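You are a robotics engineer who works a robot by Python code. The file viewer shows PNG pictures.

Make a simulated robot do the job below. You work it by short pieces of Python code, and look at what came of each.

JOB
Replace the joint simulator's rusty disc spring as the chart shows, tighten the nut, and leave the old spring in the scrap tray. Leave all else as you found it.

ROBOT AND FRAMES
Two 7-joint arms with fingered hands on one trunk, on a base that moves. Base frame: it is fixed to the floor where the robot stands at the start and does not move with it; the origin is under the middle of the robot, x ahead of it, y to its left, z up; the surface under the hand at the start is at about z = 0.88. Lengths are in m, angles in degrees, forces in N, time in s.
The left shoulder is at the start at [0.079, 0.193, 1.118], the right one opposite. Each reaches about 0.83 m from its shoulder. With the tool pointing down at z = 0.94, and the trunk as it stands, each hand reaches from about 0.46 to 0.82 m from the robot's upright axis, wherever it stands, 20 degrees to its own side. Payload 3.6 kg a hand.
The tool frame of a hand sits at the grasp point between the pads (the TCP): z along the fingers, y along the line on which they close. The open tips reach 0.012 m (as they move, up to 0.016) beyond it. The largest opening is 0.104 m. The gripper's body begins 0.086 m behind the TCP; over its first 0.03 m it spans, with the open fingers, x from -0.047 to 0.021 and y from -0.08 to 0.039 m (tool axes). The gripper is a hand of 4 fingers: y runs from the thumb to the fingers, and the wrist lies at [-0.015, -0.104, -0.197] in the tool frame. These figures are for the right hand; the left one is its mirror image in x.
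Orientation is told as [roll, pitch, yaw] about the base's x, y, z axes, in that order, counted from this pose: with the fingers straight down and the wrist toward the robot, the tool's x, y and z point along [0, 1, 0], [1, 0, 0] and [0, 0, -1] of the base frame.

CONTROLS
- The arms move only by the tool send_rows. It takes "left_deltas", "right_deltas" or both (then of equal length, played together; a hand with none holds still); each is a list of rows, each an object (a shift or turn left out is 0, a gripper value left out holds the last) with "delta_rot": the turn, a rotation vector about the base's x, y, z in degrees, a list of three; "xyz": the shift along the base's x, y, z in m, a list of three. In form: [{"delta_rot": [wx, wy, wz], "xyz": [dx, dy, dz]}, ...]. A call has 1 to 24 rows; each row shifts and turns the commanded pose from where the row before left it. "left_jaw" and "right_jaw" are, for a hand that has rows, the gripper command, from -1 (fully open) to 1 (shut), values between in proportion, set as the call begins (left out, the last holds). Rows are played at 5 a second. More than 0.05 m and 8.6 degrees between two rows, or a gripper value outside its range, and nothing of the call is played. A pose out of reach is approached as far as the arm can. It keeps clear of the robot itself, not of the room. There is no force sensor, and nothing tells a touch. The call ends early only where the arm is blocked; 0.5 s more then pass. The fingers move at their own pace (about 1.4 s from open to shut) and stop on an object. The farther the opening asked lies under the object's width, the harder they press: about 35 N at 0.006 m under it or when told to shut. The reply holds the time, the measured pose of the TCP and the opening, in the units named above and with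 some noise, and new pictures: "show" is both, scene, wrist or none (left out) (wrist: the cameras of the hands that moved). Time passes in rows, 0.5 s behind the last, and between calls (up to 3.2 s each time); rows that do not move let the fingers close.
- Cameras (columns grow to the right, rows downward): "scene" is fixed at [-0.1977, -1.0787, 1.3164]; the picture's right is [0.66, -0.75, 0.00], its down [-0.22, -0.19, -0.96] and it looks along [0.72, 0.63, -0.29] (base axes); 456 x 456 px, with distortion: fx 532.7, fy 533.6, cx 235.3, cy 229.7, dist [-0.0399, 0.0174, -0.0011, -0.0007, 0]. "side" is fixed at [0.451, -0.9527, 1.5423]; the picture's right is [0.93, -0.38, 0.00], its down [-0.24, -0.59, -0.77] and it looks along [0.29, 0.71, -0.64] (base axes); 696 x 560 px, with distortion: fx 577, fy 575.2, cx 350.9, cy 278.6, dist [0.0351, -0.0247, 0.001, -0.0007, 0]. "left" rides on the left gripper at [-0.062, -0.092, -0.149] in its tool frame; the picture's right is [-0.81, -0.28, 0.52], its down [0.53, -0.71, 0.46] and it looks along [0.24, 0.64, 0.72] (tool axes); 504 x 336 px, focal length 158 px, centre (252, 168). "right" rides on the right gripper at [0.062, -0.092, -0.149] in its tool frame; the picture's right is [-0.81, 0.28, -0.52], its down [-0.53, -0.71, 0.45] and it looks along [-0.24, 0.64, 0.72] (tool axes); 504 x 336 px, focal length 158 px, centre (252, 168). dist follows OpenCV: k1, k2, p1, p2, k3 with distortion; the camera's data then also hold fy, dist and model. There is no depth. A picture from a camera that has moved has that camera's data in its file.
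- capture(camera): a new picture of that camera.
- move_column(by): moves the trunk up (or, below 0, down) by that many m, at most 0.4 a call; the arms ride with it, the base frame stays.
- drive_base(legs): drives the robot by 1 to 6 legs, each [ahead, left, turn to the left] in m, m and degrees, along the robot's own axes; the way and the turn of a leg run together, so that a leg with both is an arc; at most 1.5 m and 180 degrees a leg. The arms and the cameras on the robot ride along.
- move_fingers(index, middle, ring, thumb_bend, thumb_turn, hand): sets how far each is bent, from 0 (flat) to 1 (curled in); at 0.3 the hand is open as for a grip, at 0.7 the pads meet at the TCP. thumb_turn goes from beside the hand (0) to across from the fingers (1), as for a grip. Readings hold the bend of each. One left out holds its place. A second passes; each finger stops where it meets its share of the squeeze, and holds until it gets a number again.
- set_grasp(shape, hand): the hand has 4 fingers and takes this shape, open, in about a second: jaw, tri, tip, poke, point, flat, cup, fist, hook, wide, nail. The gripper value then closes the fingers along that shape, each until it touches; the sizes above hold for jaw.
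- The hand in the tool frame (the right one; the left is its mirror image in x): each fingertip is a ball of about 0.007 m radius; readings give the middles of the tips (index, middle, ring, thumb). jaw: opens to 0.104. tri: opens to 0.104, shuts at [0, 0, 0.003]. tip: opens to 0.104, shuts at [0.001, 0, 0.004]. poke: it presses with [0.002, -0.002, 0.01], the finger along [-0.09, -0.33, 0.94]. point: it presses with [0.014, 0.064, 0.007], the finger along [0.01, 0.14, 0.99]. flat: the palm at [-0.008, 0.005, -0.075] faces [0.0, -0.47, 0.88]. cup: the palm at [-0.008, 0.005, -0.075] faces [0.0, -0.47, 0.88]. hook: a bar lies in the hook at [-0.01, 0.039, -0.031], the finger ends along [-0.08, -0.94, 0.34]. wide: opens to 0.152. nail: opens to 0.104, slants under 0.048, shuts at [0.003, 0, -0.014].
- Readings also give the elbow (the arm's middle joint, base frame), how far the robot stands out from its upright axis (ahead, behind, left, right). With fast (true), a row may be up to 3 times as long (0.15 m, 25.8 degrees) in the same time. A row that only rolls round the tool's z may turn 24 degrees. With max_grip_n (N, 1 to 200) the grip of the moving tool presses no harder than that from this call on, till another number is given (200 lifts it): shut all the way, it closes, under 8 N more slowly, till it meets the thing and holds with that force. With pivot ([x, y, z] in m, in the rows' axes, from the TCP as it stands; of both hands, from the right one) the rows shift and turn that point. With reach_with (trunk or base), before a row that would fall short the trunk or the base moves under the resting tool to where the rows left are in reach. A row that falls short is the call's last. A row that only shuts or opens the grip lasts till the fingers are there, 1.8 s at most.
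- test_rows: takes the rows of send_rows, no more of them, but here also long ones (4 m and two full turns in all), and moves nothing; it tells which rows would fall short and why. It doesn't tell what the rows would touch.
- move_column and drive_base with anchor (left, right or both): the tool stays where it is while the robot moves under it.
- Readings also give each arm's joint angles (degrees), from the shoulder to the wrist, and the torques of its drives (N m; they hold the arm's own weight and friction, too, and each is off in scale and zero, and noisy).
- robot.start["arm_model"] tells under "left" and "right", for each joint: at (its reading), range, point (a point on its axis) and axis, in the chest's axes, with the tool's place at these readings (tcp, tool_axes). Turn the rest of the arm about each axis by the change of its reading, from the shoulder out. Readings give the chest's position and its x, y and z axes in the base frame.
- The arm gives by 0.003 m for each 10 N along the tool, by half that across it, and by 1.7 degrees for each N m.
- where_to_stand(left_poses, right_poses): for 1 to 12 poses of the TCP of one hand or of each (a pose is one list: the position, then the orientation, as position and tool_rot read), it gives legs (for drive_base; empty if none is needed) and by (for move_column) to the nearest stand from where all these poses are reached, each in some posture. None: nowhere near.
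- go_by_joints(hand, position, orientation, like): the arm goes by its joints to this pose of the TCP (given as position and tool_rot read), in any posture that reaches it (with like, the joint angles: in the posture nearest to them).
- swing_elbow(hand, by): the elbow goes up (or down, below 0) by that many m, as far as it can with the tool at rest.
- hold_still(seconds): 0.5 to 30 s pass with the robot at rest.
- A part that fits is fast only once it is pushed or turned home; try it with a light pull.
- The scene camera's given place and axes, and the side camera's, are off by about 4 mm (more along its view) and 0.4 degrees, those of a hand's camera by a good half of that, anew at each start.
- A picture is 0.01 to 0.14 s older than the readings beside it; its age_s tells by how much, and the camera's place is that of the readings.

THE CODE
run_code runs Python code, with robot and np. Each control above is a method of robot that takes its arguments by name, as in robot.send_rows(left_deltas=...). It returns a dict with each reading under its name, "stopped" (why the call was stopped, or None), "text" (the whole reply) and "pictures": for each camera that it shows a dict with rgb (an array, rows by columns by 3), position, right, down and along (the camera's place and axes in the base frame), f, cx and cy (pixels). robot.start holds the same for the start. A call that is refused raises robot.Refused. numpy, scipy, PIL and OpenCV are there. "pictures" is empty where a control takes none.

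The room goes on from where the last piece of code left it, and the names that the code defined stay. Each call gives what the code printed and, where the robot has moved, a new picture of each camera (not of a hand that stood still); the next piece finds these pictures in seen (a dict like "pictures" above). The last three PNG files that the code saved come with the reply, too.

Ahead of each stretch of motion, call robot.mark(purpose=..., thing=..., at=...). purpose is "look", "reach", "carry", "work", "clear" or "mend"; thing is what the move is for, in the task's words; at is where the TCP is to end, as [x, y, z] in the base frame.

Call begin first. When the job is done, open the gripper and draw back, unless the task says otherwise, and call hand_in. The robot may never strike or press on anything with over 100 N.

Request:
begin()

```text
The code runs in /workdir/runs/start0.
clock: 0.0
left_position: [0.4911, 0.0689, 1.1588]
left_tool_rot: [0.1, 0.0, 0.1]
left_width: 0.1036
left_shape: jaw
left_bend: [0.3, 0.3, 0.3, 0.3, 0.97]
left_fingertips: [[-0.0065, 0.0577, 0.003], [0.011, 0.0593, 0.0043], [0.0286, 0.0607, -0.0001], [0.0006, -0.0587, 0.001]]
left_joint angles: [133.1, 28.3, -56.5, 107.1, 72.9, -115.2, 68.3]
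left_joint torques: [15.31, -0.77, 7.34, -3.43, -0.76, 0.3, 0.02]
left_elbow: [0.355, 0.3212, 1.1888]
right_position: [0.4821, -0.2709, 1.1538]
right_tool_rot: [0.0, 0.0, -0.1]
right_width: 0.1035
right_shape: jaw
right_bend: [0.3, 0.3, 0.3, 0.3, 0.97]
right_fingertips: [[0.006, 0.0578, 0.0032], [-0.0112, 0.0585, 0.0043], [-0.0276, 0.0592, -0.0004], [0.0005, -0.0593, 0.0025]]
right_joint angles: [117.7, 55.1, -35.0, 110.8, -105.4, 115.0, -138.8]
right_joint torques: [10.24, 0.26, 5.07, -1.75, -0.29, -0.7, 0.2]
right_elbow: [0.2713, -0.4396, 1.1281]
trunk travel left (down, up): [-0.35, 0.186]
robot x, y, heading: [0.0019, 0.0006, -0.2]
stands out: [0.566, 0.273, 0.391, 0.518]
chest position: [0.0625, -0.0002, 1.1281]
chest axes: [[0.8515, 0.0, -0.5243], [0.0, 1.0, 0.0], [0.5243, 0.0, 0.8515]]
at 0 s; pictures: scene, right, left, side
```

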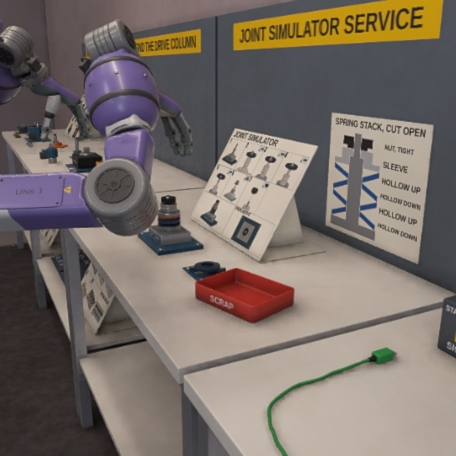

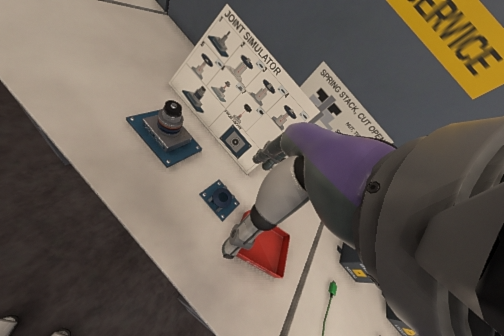

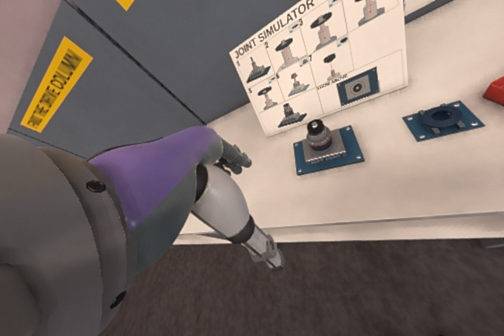

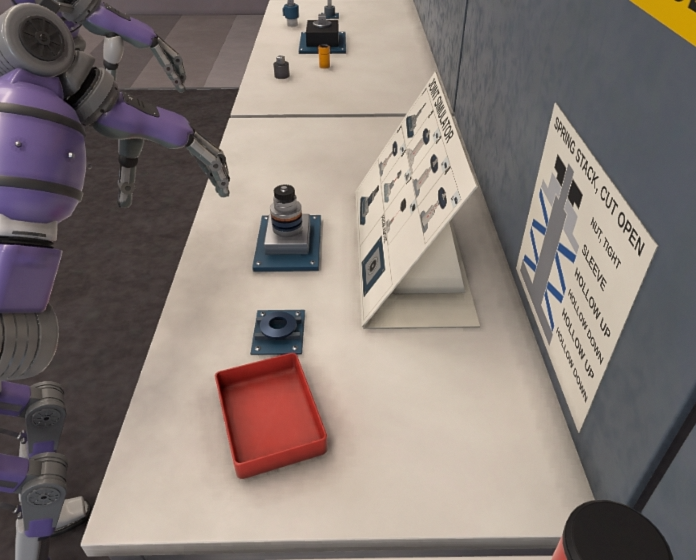

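```python
from PIL import Image
import cv2, os
print(robot.start.keys())
P=robot.start['pictures']
for k,v in P.items():
    print(k,{a:(b if a!='rgb' else b.shape) for a,b in v.items()})
def crop(pic,box,s,name):
    im=Image.fromarray(pic['rgb'] if isinstance(pic,dict) else pic).crop(box)
    im=im.resize((int(im.width*s),int(im.height*s)),Image.LANCZOS); im.save(name); return im
crop(P['side'],(230,160,350,370),5,'a.png')
crop(P['scene'],(130,110,440,330),4,'b.png')
crop(P['left'],(220,0,504,190),4,'c.png')
print(robot.start['arm_model'])
```

```text
dict_keys(['stopped', 'text', 'clock', 'left_position', 'left_tool_rot', 'left_width', 'left_shape', 'left_bend', 'left_fingertips', 'left_joint angles', 'left_joint torques', 'left_elbow', 'right_position', 'right_tool_rot', 'right_width', 'right_shape', 'right_bend', 'right_fingertips', 'right_joint angles', 'right_joint torques', 'right_elbow', 'trunk travel left (down, up)', 'robot x, y, heading', 'stands out', 'chest position', 'chest axes', 'pictures', 'arm_model'])
scene {'position': array([-0.1977, -1.0787,  1.3164]), 'right': array([ 0.6617, -0.7497,  0.    ]), 'down': array([-0.2154, -0.1901, -0.9578]), 'along': array([ 0.7181,  0.6338, -0.2873]), 'f': 532.7, 'cx': 235.3, 'cy': 229.7, 'fy': 533.6, 'dist': array([-0.0399,  0.0174, -0.0011, -0.0007,  0.    ]), 'model': 'radial', 'age_s': 0.058, 'rgb': (456, 456, 3)}
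right {'position': array([ 0.388 , -0.2096,  1.3013]), 'right': array([ 0.2753, -0.8101,  0.5176]), 'down': array([-0.7132, -0.5332, -0.4551]), 'along': array([ 0.6446, -0.2439, -0.7246]), 'f': 158.1, 'cx': 252.0, 'cy': 168.0, 'age_s': 0.027, 'rgb': (336, 504, 3)}
left {'position': array([0.3979, 0.0073, 1.3094]), 'right': array([-0.2738, -0.8107, -0.5175]), 'down': array([-0.714 ,  0.5318, -0.4554]), 'along': array([ 0.6444,  0.2448, -0.7244]), 'f': 158.1, 'cx': 252.0, 'cy': 168.0, 'age_s': 0.036, 'rgb': (336, 504, 3)}
side {'position': array([ 0.451 , -0.9527,  1.5423]), 'right': array([ 0.9261, -0.3774,  0.    ]), 'down': array([-0.2411, -0.5917, -0.7693]), 'along': array([ 0.2903,  0.7124, -0.6389]), 'f': 577.0, 'cx': 350.9, 'cy': 278.6, 'fy': 575.2, 'dist': array([ 0.0351, -0.0247,  0.001 , -0.0007,  0.    ]), 'model': 'radial', 'age_s': 0.051, 'rgb': (560, 696, 3)}
{'left': {'at': [133.14, 28.32, -56.48, 107.1, 72.94, -115.17, 68.3], 'range': [[-66.0, 170.0], [-23.0, 147.0], [-147.0, 147.0], [2.0, 144.0], [-164.0, 164.0], [-115.0, 115.0], [-172.0, 172.0]], 'point': [[0.02, 0.1246, 0.0], [0.02, 0.1926, 0.0], [0.0801, 0.237, 0.0563], [0.2178, 0.3192, 0.2074], [0.2097, 0.2486, 0.273], [0.1561, 0.0839, 0.3644], [0.2073, 0.0839, 0.3443]], 'axis': [[0.0, -1.0, 0.0], [-0.6837, 0.0, 0.7297], [-0.6424, -0.4743, -0.6019], [0.7612, -0.4862, -0.4292], [0.274, 0.8409, -0.4666], [-0.3387, -0.3697, -0.8652], [-0.9312, 0.0, 0.3646]], 'slides': [False, False, False, False, False, False, False], 'tcp': [0.3484, 0.0689, 0.2512], 'tool_axes': [[0.0, 1.0, 0.0001], [0.8515, -0.0001, 0.5243], [0.5243, 0.0, -0.8515]]}, 'right': {'at': [117.66, 55.14, -35.0, 110.77, -105.45, 114.96, -138.8], 'range': [[-66.0, 170.0], [-23.0, 147.0], [-147.0, 147.0], [2.0, 144.0], [-164.0, 164.0], [-115.0,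 115.0], [-172.0, 172.0]], 'point': [[0.02, -0.1246, 0.0], [0.02, -0.1926, 0.0], [0.0674, -0.2694, 0.0248], [0.179, -0.4391, 0.1103], [0.1798, -0.403, 0.2], [0.1514, -0.286, 0.3544], [0.2026, -0.286, 0.3344]], 'axis': [[0.0, -1.0, 0.0], [0.4642, 0.0, -0.8858], [0.5063, -0.8206, 0.2653], [-0.8616, -0.4682, 0.196], [-0.1453, 0.5975, 0.7886], [-0.2393, 0.7521, -0.614], [0.9317, -0.0002, -0.3633]], 'slides': [False, False, False, False, False, False, False], 'tcp': [0.3439, -0.271, 0.2414], 'tool_axes': [[0.0, 1.0, -0.0004], [0.8508, 0.0002, 0.5254], [0.5254, -0.0003, -0.8508]]}}
at 0 s; pictures: a.png, b.png, c.png
```

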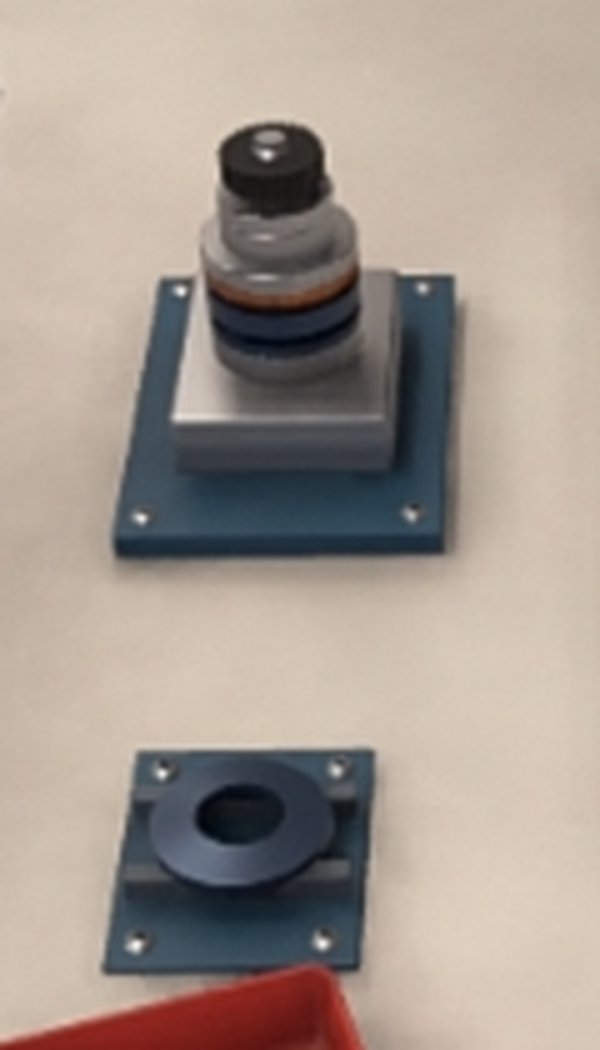

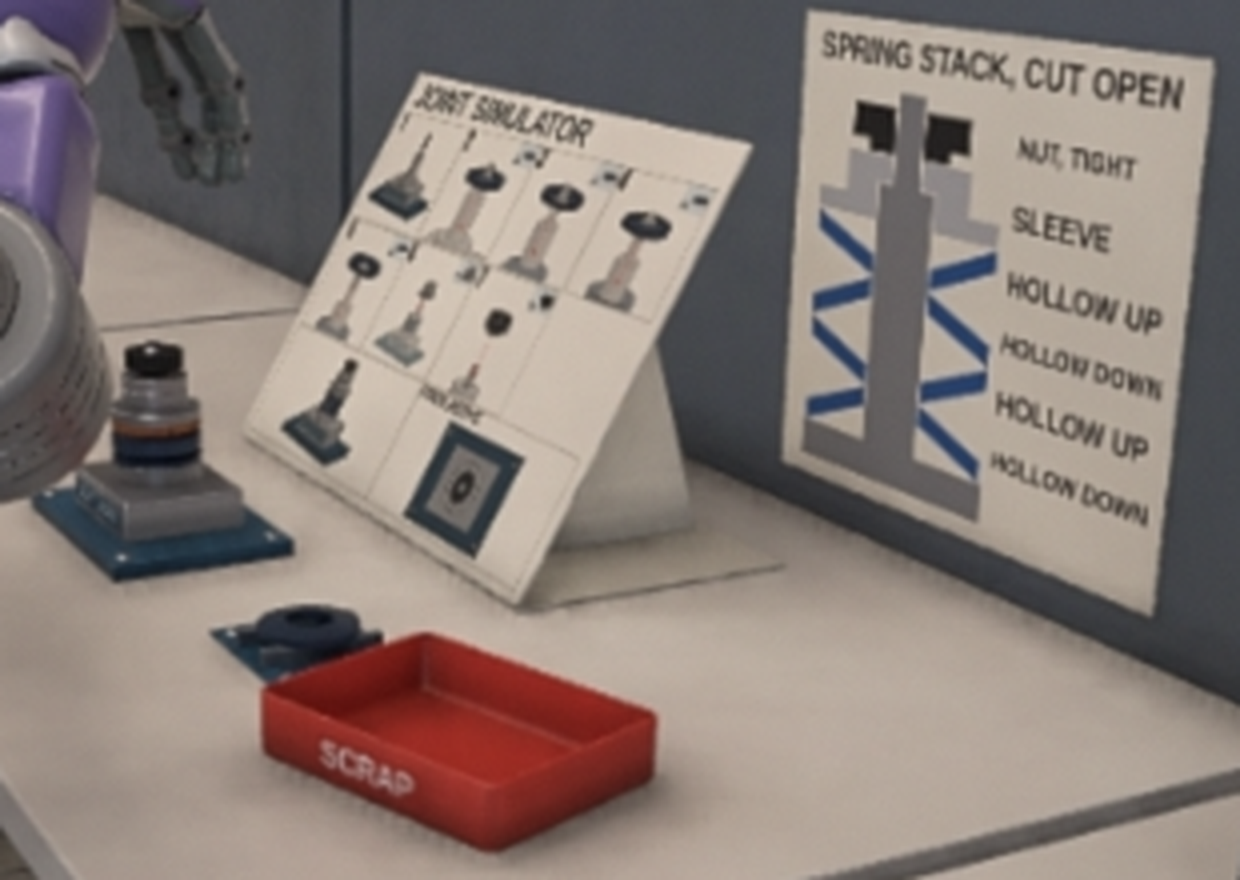

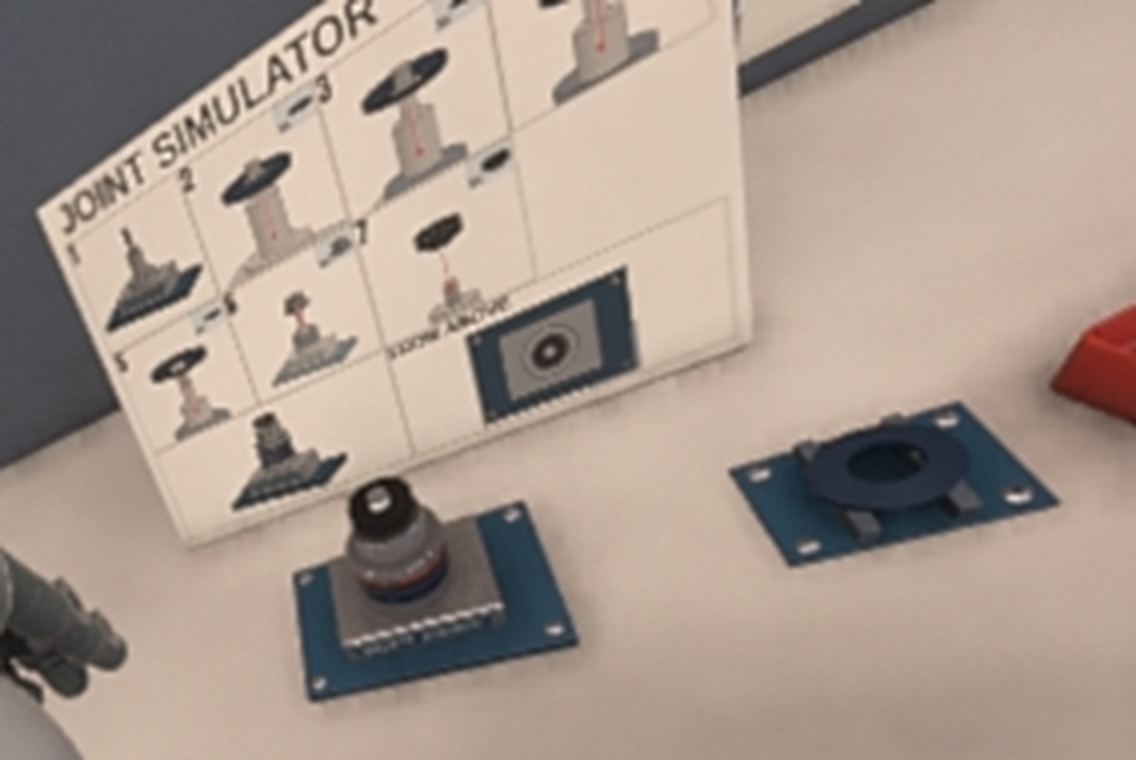

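```python
def cap(cam):
    r=robot.capture(camera=cam)
    return r['pictures'][cam]
def avg(cam,n=8):
    ps=[cap(cam) for i in range(n)]
    p=dict(ps[-1]); p['f32']=np.mean([q['rgb'].astype(np.float32) for q in ps],0)
    p['rgb']=np.clip(p['f32']+.5,0,255).astype(np.uint8)
    for k in ('position','right','down','along'): p[k]=np.mean([q[k] for q in ps],0)
    return p
A={c:avg(c,8) for c in ('side','scene','left','right')}
def cropg(pic,box,s,name,g=0.6):
    a=pic['f32'] if 'f32' in pic else pic['rgb'].astype(np.float32)
    a=a[box[1]:box[3],box[0]:box[2]]
    a=cv2.resize(a,None,fx=s,fy=s,interpolation=cv2.INTER_CUBIC)
    a=255*(np.clip(a,0,255)/255)**g
    im=Image.fromarray(a.astype(np.uint8))
    if name: im.save(name)
    return im
cropg(A['side'],(245,175,330,280),10,'a.png')
cropg(A['side'],(240,300,315,360),14,'b.png')
cropg(A['scene'],(135,188,235,288),10,'c.png')
```

```text
at 0 s; pictures: a.png, b.png, c.png
```

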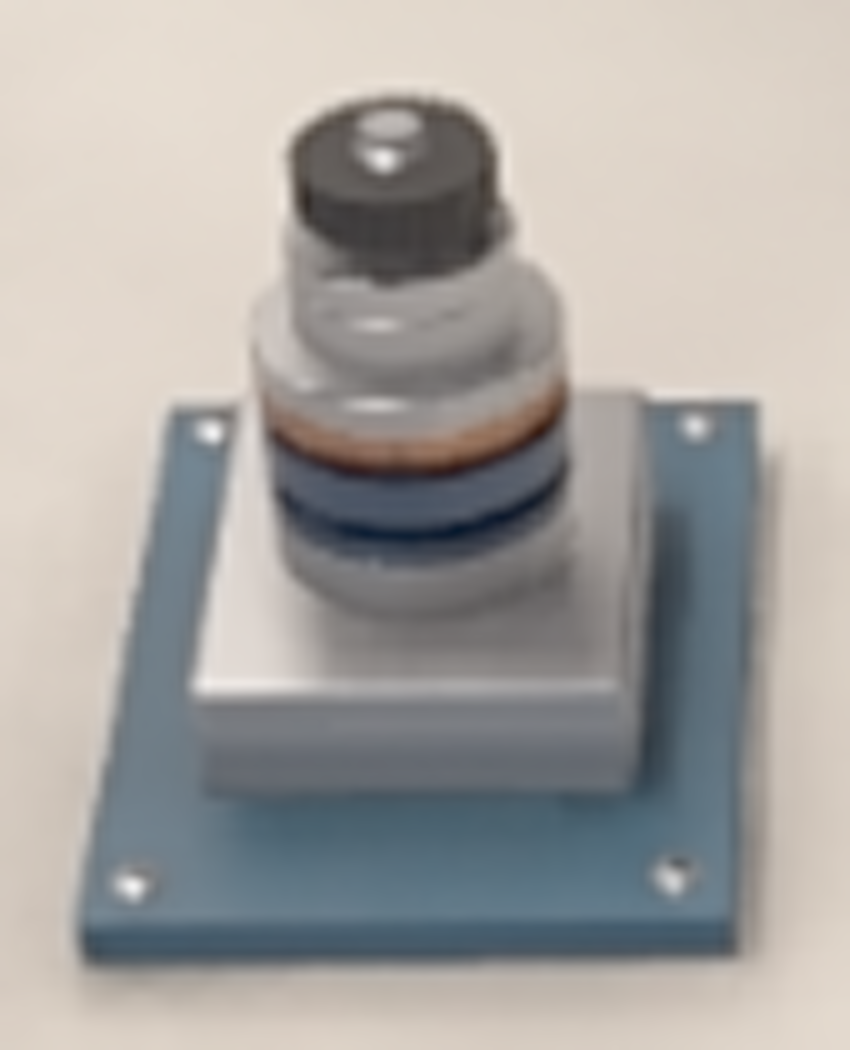

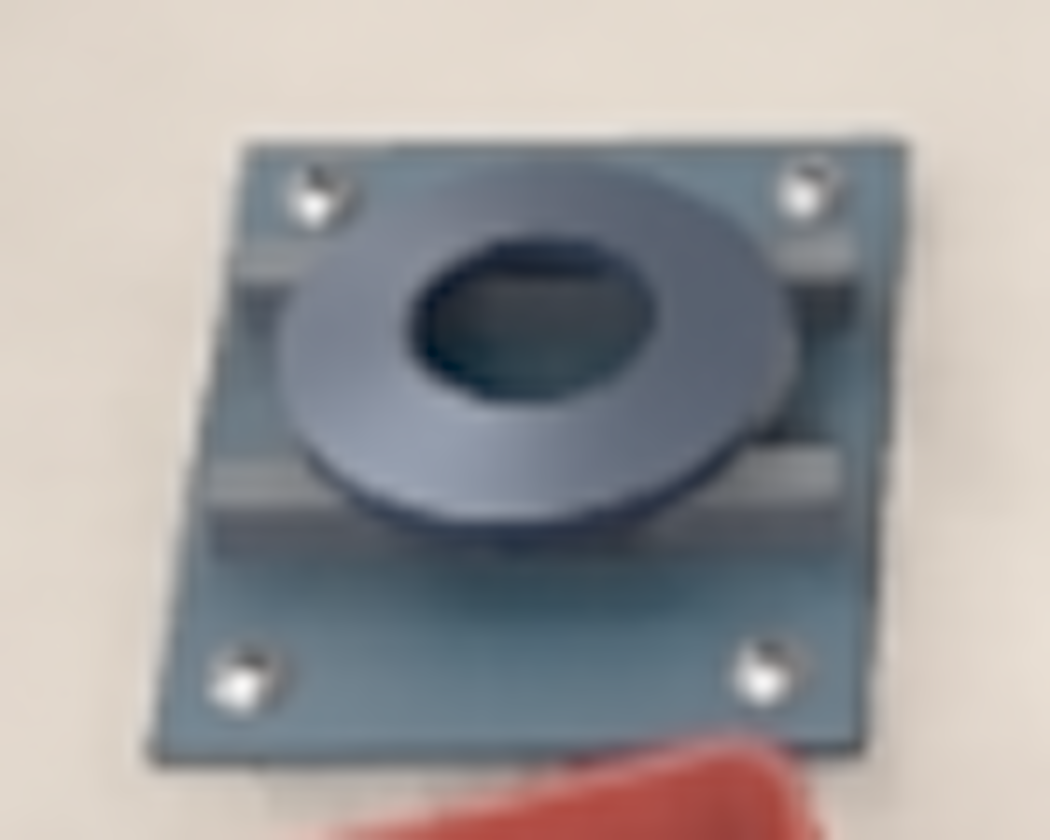

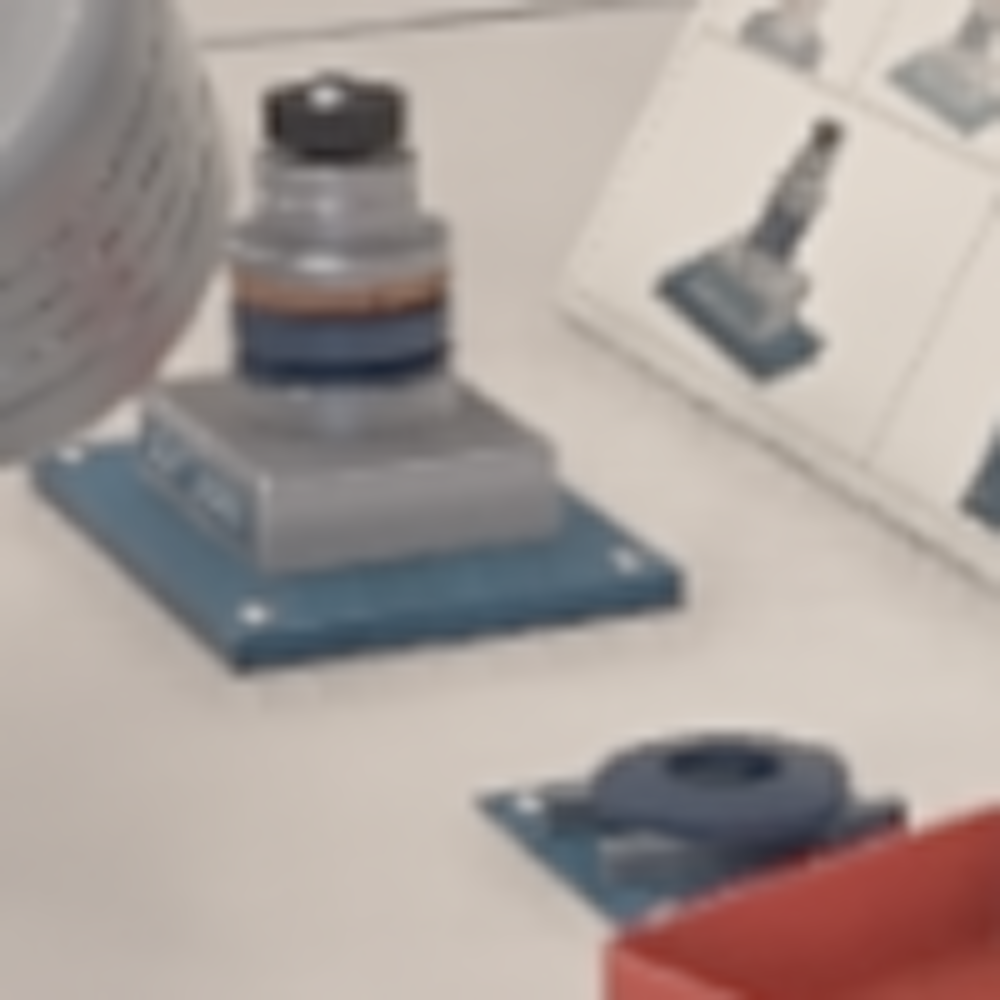

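```python
cropg(A['left'],(285,95,495,185),6,'a.png')
cropg(A['right'],(115,85,255,230),8,'b.png')
# rectify the easel chart from the side camera
def rect(pic,quad,W,H,name):
    M=cv2.getPerspectiveTransform(np.float32(quad),np.float32([[0,0],[W,0],[W,H],[0,H]]))
    a=cv2.warpPerspective(pic['f32'],M,(W,H),flags=cv2.INTER_CUBIC)
    Image.fromarray(np.clip(a,0,255).astype(np.uint8)).save(name)
rect(A['scene'],[[235,128],[318,146],[261,262],[191,219]],1000,1000,'c.png')
```

```text
at 0 s; pictures: a.png, b.png, c.png
```

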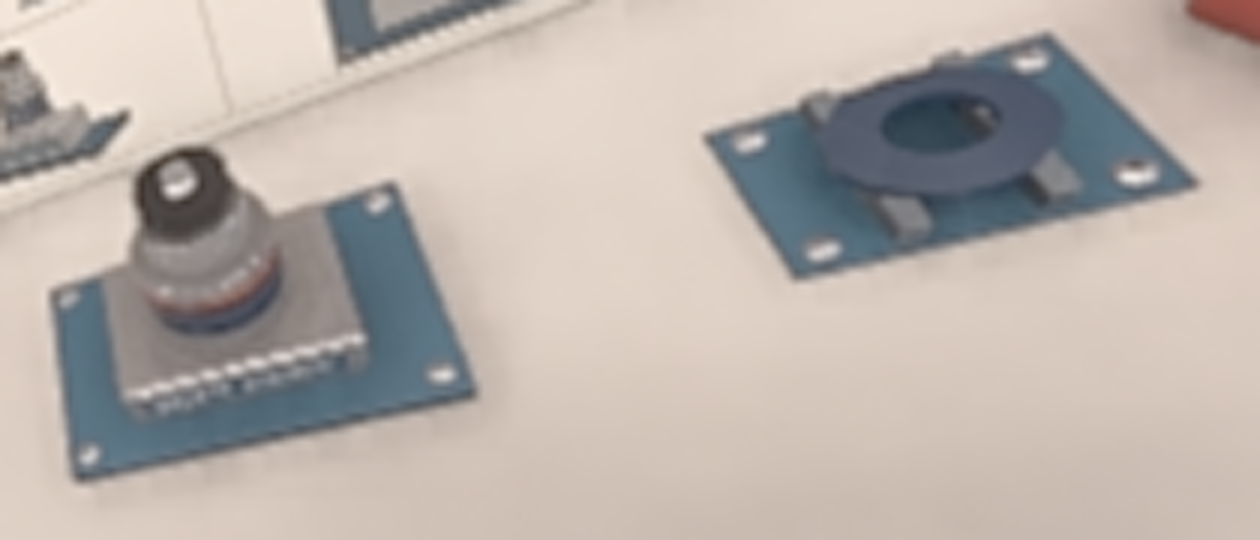

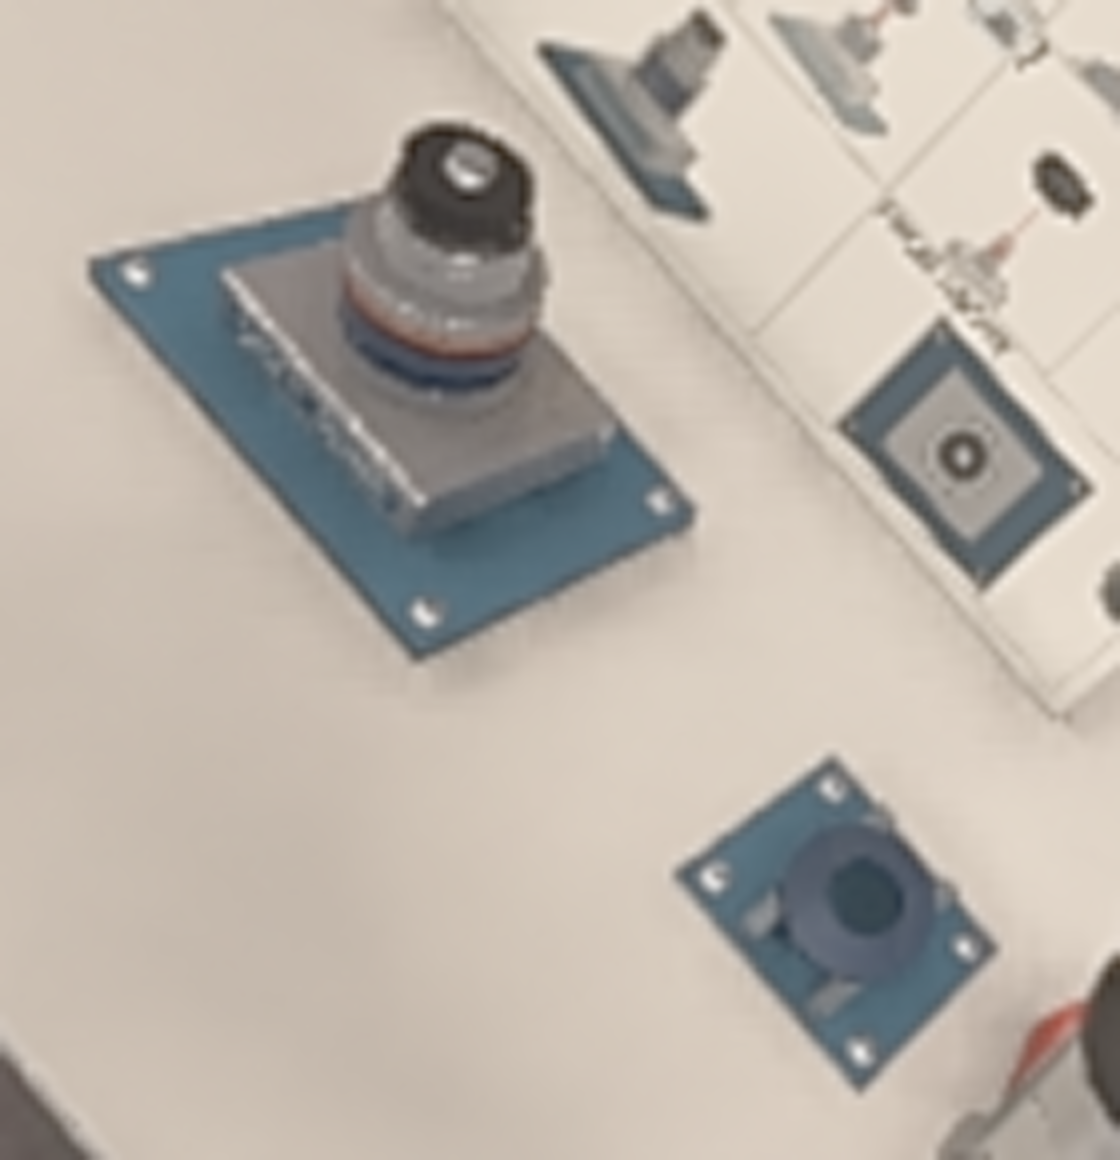

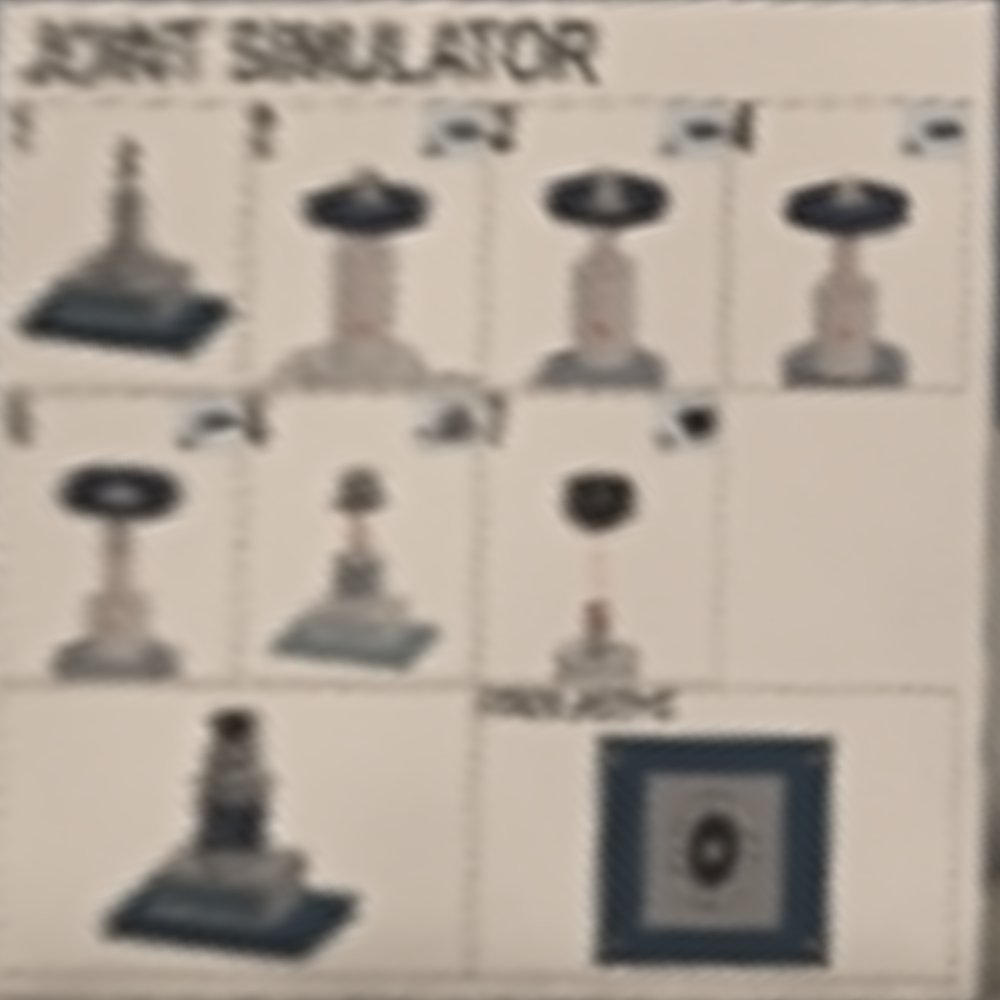

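```python
from scipy.optimize import least_squares
from scipy.spatial.transform import Rotation as Rot
def camR(p):
    R=np.array([p['right'],p['down'],p['along']],float)
    U,_,Vt=np.linalg.svd(R); return U@Vt
def proj(p,X,d=None):
    X=np.atleast_2d(np.array(X,float)); R=camR(p); c=np.array(p['position'],float)
    if d is None: d=p.get('corr')
    if d is not None:
        R=Rot.from_rotvec(np.radians(d[3:6])).as_matrix()@R; c=c+camR(p).T@d[:3]
    Y=(X-c)@R.T; x=Y[:,0]/Y[:,2]; y=Y[:,1]/Y[:,2]
    if 'dist' in p:
        k1,k2,p1,p2,k3=p['dist']; r2=x*x+y*y; f=1+k1*r2+k2*r2*r2+k3*r2**3
        x,y=x*f+2*p1*x*y+p2*(r2+2*x*x), y*f+p1*(r2+2*y*y)+2*p2*x*y
    return np.stack([p['f']*x+p['cx'],p.get('fy',p['f'])*y+p['cy']],1)
def onz(p,uv,z):
    r=least_squares(lambda q:proj(p,[q[0],q[1],z])[0]-uv,[0.65,-0.15]); return np.array([*r.x,z])
def px(o,s,d): return {k:(o[0]+v[0]/s,o[1]+v[1]/s) for k,v in d.items()}
obs={}
obs['side']={**px((245,175),10,dict(msFL=(210,425),msBL=(697,422),msFR=(133,880),msBR=(676,873),mcFL=(172,405),mcBL=(760,400),mcFR=(80,926),mcBR=(740,920),top=(388,124),bFR=(192,692),bBR=(632,688))),
 **px((240,300),14,dict(hsFL=(320,195),hsBL=(808,188),hsFR=(247,678),hsBR=(768,670),hcFL=(246,146),hcBL=(910,140),hcFR=(148,757),hcBR=(868,747),hole=(533,318)))}
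obs['left']=px((285,95),6,dict(mcBL=(52,290),mcBR=(394,182),mcFR=(477,392),mcFL=(76,478),msBL=(67,298),msBR=(377,203),msFR=(442,374),msFL=(89,456),top=(176,174),hcBL=(704,136),hcBR=(1048,33),hcFR=(1199,183),hcFL=(797,279),hsBL=(749,141),hsBR=(1029,60),hsFR=(1137,172),hsFL=(821,249),hole=(940,121),bFR=(365,337)))
obs['right']=px((115,85),8,dict(mcFL=(89,260),mcFR=(418,650),mcBR=(695,512),msFL=(137,272),msFR=(427,610),msBR=(661,499),top=(470,160),hcFL=(674,875),hcBL=(833,755),hcBR=(998,948),hcFR=(861,1091),hsFL=(714,877),hsBL=(833,788),hsBR=(965,946),hsFR=(861,1053),hole=(866,897),bFR=(424,505),bBR=(612,430)))
obs['scene']=px((135,188),10,dict(mcFR=(240,655),mcBR=(684,578),mcFL=(28,465),msFR=(254,611),msBR=(625,557),msFL=(70,453),top=(335,78),hcFL=(474,798),hsFL=(527,803),hole=(723,765),bFR=(262,482),bBR=(555,450)))
names=sorted({k for o in obs.values() for k in o}); cams=list(obs)
def res(q):
    X=q[:3*len(names)].reshape(-1,3); D=q[3*len(names):].reshape(-1,6); r=[]
    for i,c in enumerate(cams):
        ks=list(obs[c]); r+=list(((proj(A[c],X[[names.index(k) for k in ks]],D[i])-np.array([obs[c][k] for k in ks]))/0.35).ravel())
        s=1 if c in('side','scene') else .55
        r+=list(D[i,:3]/(0.004*s))+list(D[i,3:]/(0.4*s))
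    return np.array(r)
q0=np.r_[np.tile([0.65,-0.15,0.9],len(names)),np.zeros(24)]
sol=least_squares(res,q0,x_scale='jac')
X=dict(zip(names,sol.x[:3*len(names)].reshape(-1,3))); D=dict(zip(cams,sol.x[3*len(names):].reshape(-1,6)))
np.set_printoptions(precision=4,suppress=True,linewidth=160)
for k in names: print(k,X[k])
print(D, np.sqrt(np.mean(sol.fun**2)))
for g in ('ms','mc','hs','hc'):
    c=np.mean([X[g+k] for k in('FL','FR','BL','BR')],0); u=(X[g+'BL']+X[g+'BR']-X[g+'FL']-X[g+'FR'])/2; v=(X[g+'BL']-X[g+'BR']+X[g+'FL']-X[g+'FR'])/2
    print(g,c,np.linalg.norm(u),np.linalg.norm(v),np.degrees(np.arctan2(u[1],u[0])),np.degrees(np.arctan2(v[1],v[0]))-90)
```

```text
bBR [ 0.698  -0.134   0.9146]
bFR [ 0.6238 -0.1071  0.9175]
hcBL [ 0.6454 -0.2664  0.882 ]
hcBR [ 0.6095 -0.3578  0.8821]
hcFL [ 0.5719 -0.2377  0.8829]
hcFR [ 0.5364 -0.3293  0.8828]
hole [ 0.5909 -0.2982  0.9012]
hsBL [ 0.6312 -0.2718  0.8842]
hsBR [ 0.6026 -0.3443  0.8841]
hsFL [ 0.5773 -0.2503  0.8838]
hsFR [ 0.5486 -0.3236  0.8842]
mcBL [ 0.7652 -0.0174  0.8898]
mcBR [ 0.7043 -0.1733  0.8881]
mcFL [0.6544 0.0262 0.8892]
mcFR [ 0.5933 -0.1303  0.8877]
msBL [ 0.7507 -0.0215  0.8913]
msBR [ 0.6968 -0.1603  0.892 ]
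msFL [0.6591 0.014  0.892 ]
msFR [ 0.6049 -0.1248  0.8926]
top [ 0.6786 -0.0743  1.0059]
{'side': array([-0.0019,  0.001 ,  0.0004,  0.0821, -0.0113, -0.2358]), 'left': array([-0.0011, -0.001 ,  0.0033, -0.0673,  0.2314, -0.1118]), 'right': array([ 0.0012,  0.0019, -0.0027,  0.0458,  0.0364,  0.2386]), 'scene': array([ 0.0005, -0.    ,  0.0005,  0.1256,  0.0926,  0.2054])} 0.5815379736732061
ms [ 0.6779 -0.0731  0.892 ] 0.09836942503401228 0.14890849271659506 -21.129310846806423 -21.2825761496878
mc [ 0.6793 -0.0737  0.8887] 0.11904807277171979 0.16773071540444728 -21.346727427000385 -21.321897301871786
hs [ 0.5899 -0.2975  0.8841] 0.057902092559319183 0.07831916058966594 -21.39615130302301 -21.494153411246657
hc [ 0.5908 -0.2978  0.8824] 0.0786638827308516 0.09828663089139247 -21.285183909115762 -21.340722385639694
at 0 s; pictures: none, as the robot has not moved
```

```python
for c in cams: A[c]['corr']=D[c]
from PIL import ImageDraw
def circ(c,r,z,n=72):
    t=np.linspace(0,2*np.pi,n); return np.stack([c[0]+r*np.cos(t),c[1]+r*np.sin(t),np.full(n,z)],1)
def overlay(p,box,s,curves,name=None,g=0.6):
    im=cropg(p,box,s,None,g); d=ImageDraw.Draw(im)
    cols=['red','lime','cyan','yellow','magenta','orange','white','blue']
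    for i,cv in enumerate(curves):
        uv=(proj(p,cv)-np.array(box[:2]))*s
        if len(uv)==1: d.ellipse([uv[0,0]-3,uv[0,1]-3,uv[0,0]+3,uv[0,1]+3],outline=cols[i%8])
        else: d.line([tuple(q) for q in uv],fill=cols[i%8],width=1)
    if name: im.save(name)
    return im
def side_by(ims,name):
    W=sum(i.width for i in ims); H=max(i.height for i in ims); o=Image.new('RGB',(W,H)); x=0
    for i in ims: o.paste(i,(x,0)); x+=i.width
    o.save(name)
PC=np.array([0.6786,-0.0740])
cv_=[circ(PC,.015,1.000),circ(PC,.015,0.988),circ(PC,.018,0.982),circ(PC,.025,0.966),circ(PC,.025,0.958),circ(PC,.025,0.945),circ(PC,.025,0.930),circ(PC,.025,0.917)]
side_by([overlay(A['scene'],(150,190,190,240),18,cv_),overlay(A['side'],(265,180,310,242),15,cv_)],'a.png')
side_by([overlay(A['scene'],(150,190,190,240),18,[]),overlay(A['side'],(265,180,310,242),15,[])],'b.png')
NC=np.array([0.5909,-0.298])
cv2_=[circ(NC,.025,0.897),circ(NC,.012,0.9012),circ(NC,.025,0.894)]
side_by([overlay(A['scene'],(185,252,230,282),16,cv2_),overlay(A['side'],(252,305,305,345),14,cv2_)],'c.png')
```

```text
at 0 s; pictures: a.png, b.png, c.png
```

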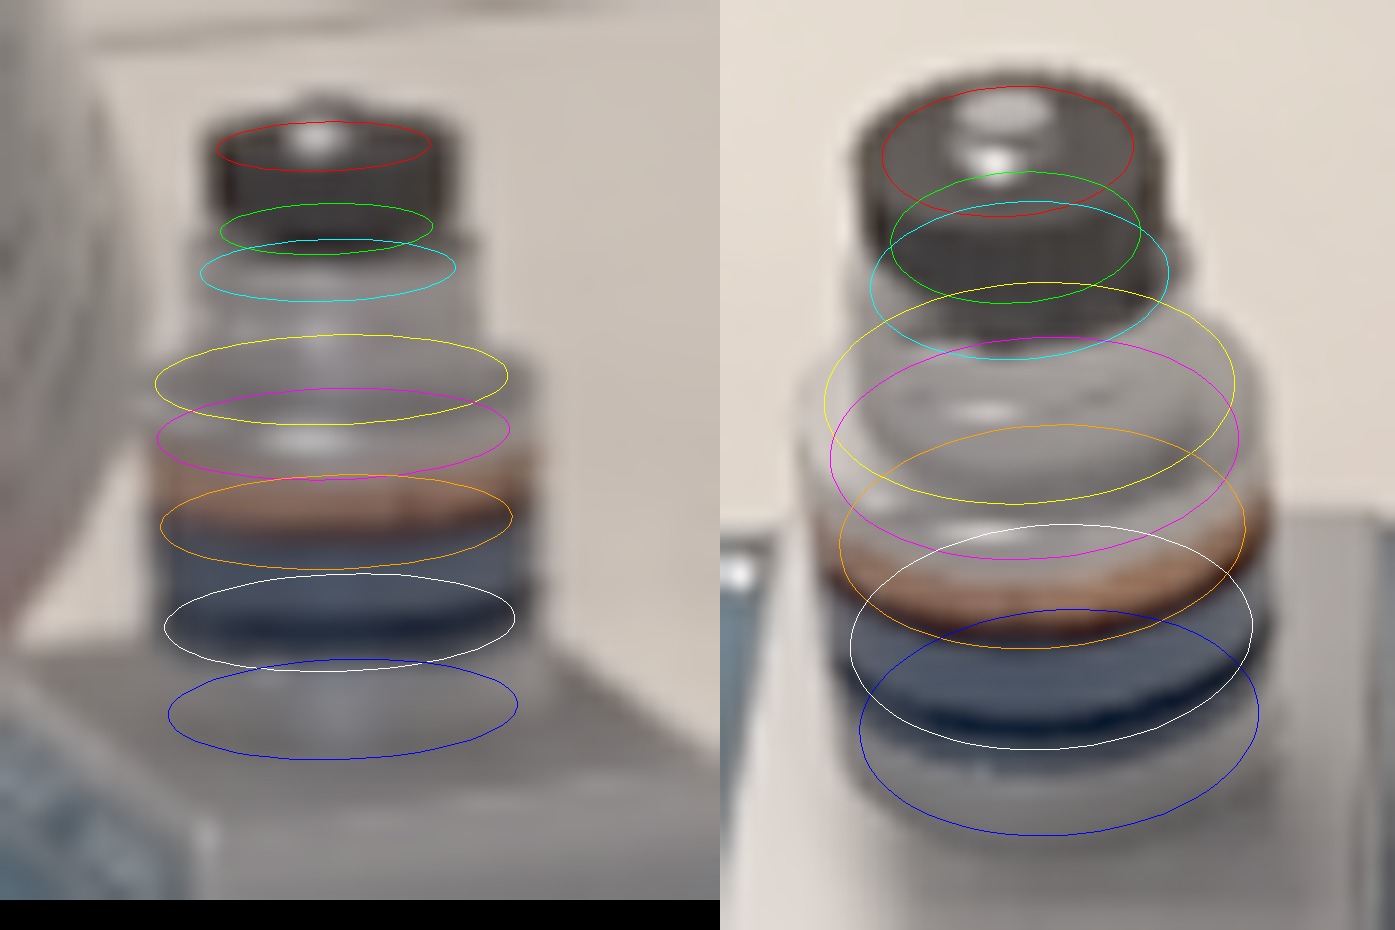

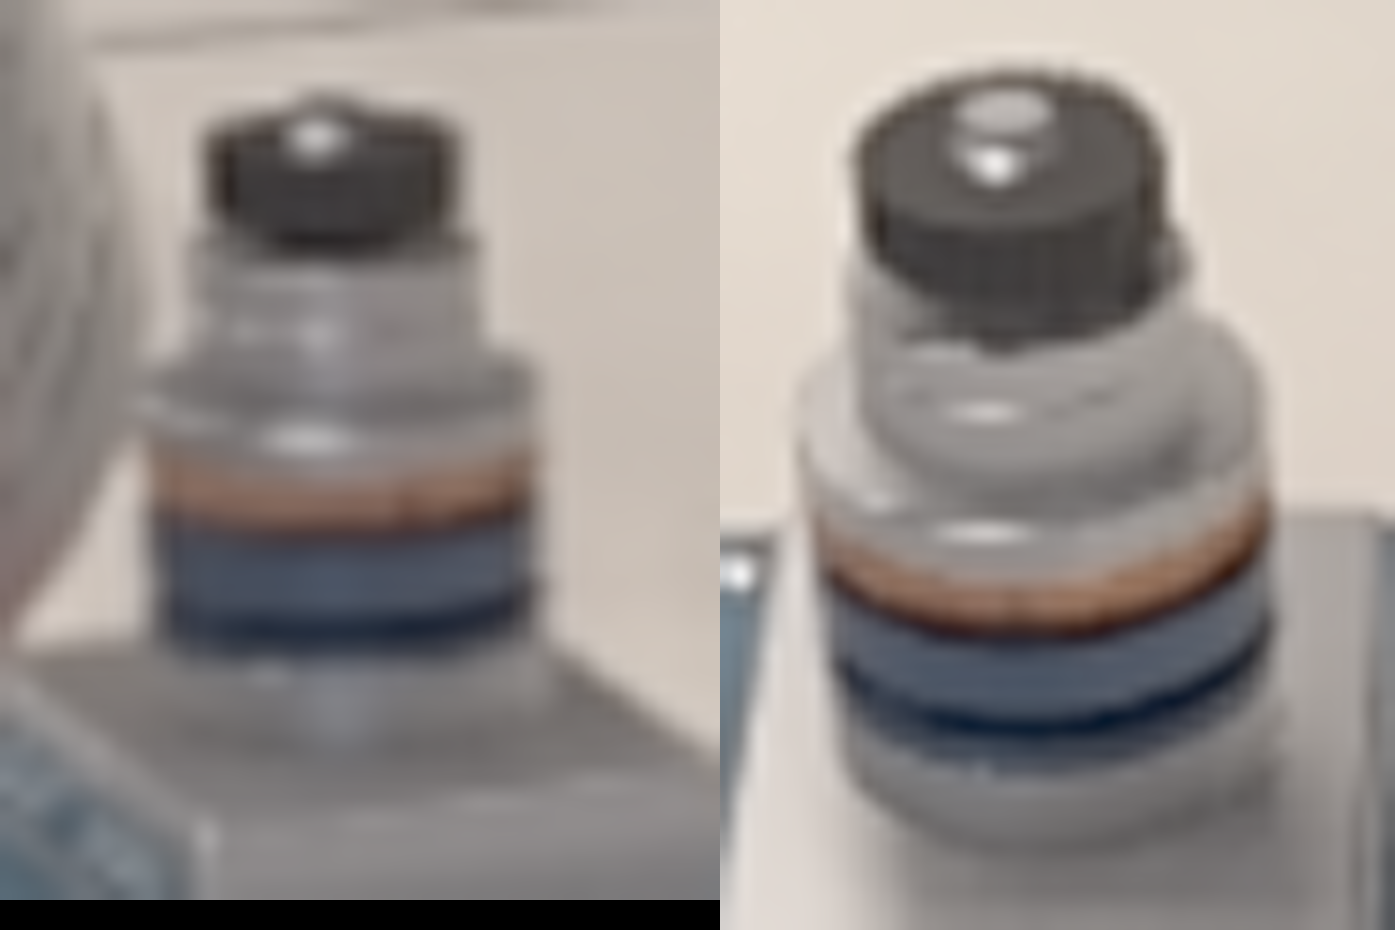

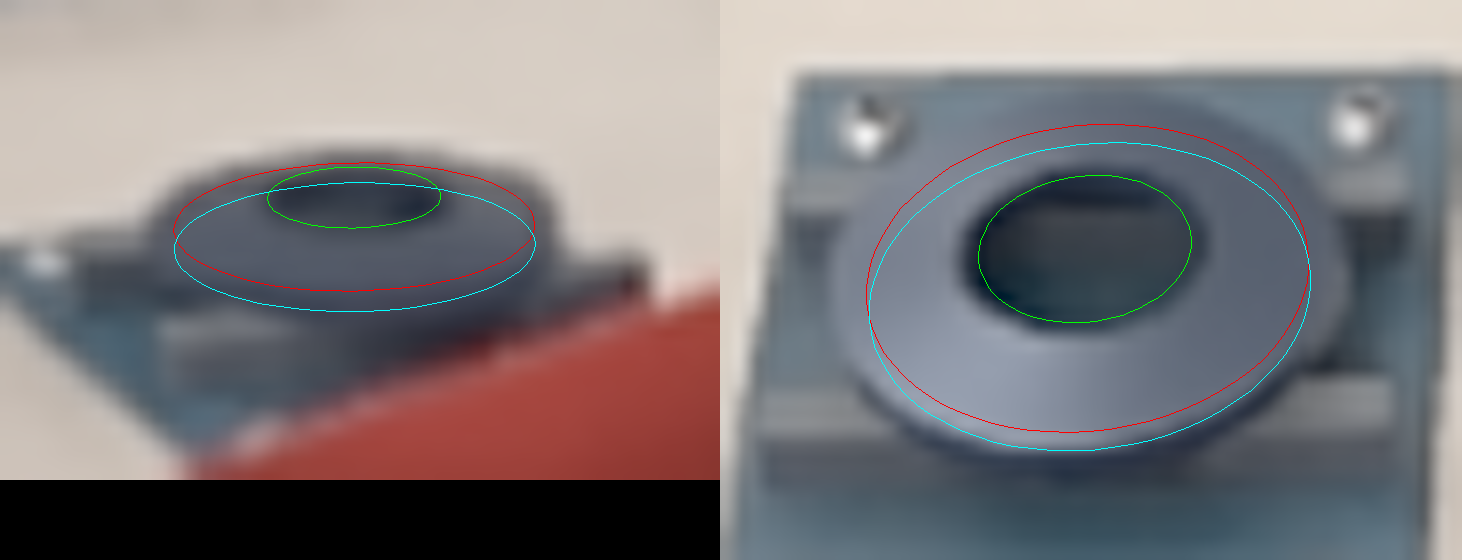

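```python
rect(A['scene'],[[331.5,112.5],[433.5,124.5],[418.5,264],[325.5,225]],900,900,'c.png')
cv_=[circ(PC,.018,1.000),circ(PC,.018,0.988),circ(PC,.020,0.984),circ(PC,.028,0.964),circ(PC,.028,0.957),circ(PC,.028,0.952),circ(PC,.028,0.9375),circ(PC,.028,0.917)]
side_by([overlay(A['scene'],(150,190,190,240),18,cv_),overlay(A['side'],(265,180,310,242),15,cv_)],'a.png')
cv2_=[circ(NC,.029,0.8965),circ(NC,.0135,0.9015),circ(NC,.029,0.892)]
i1=[overlay(A['scene'],(185,252,230,282),16,cv2_),overlay(A['side'],(252,305,305,345),14,cv2_)]
i2=[overlay(A['left'],(412,98,472,138),12,cv2_),overlay(A['right'],(203,180,243,218),14,cv2_)]
o=Image.new('RGB',(1470,1100)); o.paste(i1[0],(0,0));o.paste(i1[1],(720,0));o.paste(i2[0],(0,560));o.paste(i2[1],(720,560));o.save('b.png')
```

```text
at 0 s; pictures: c.png, a.png, b.png
```

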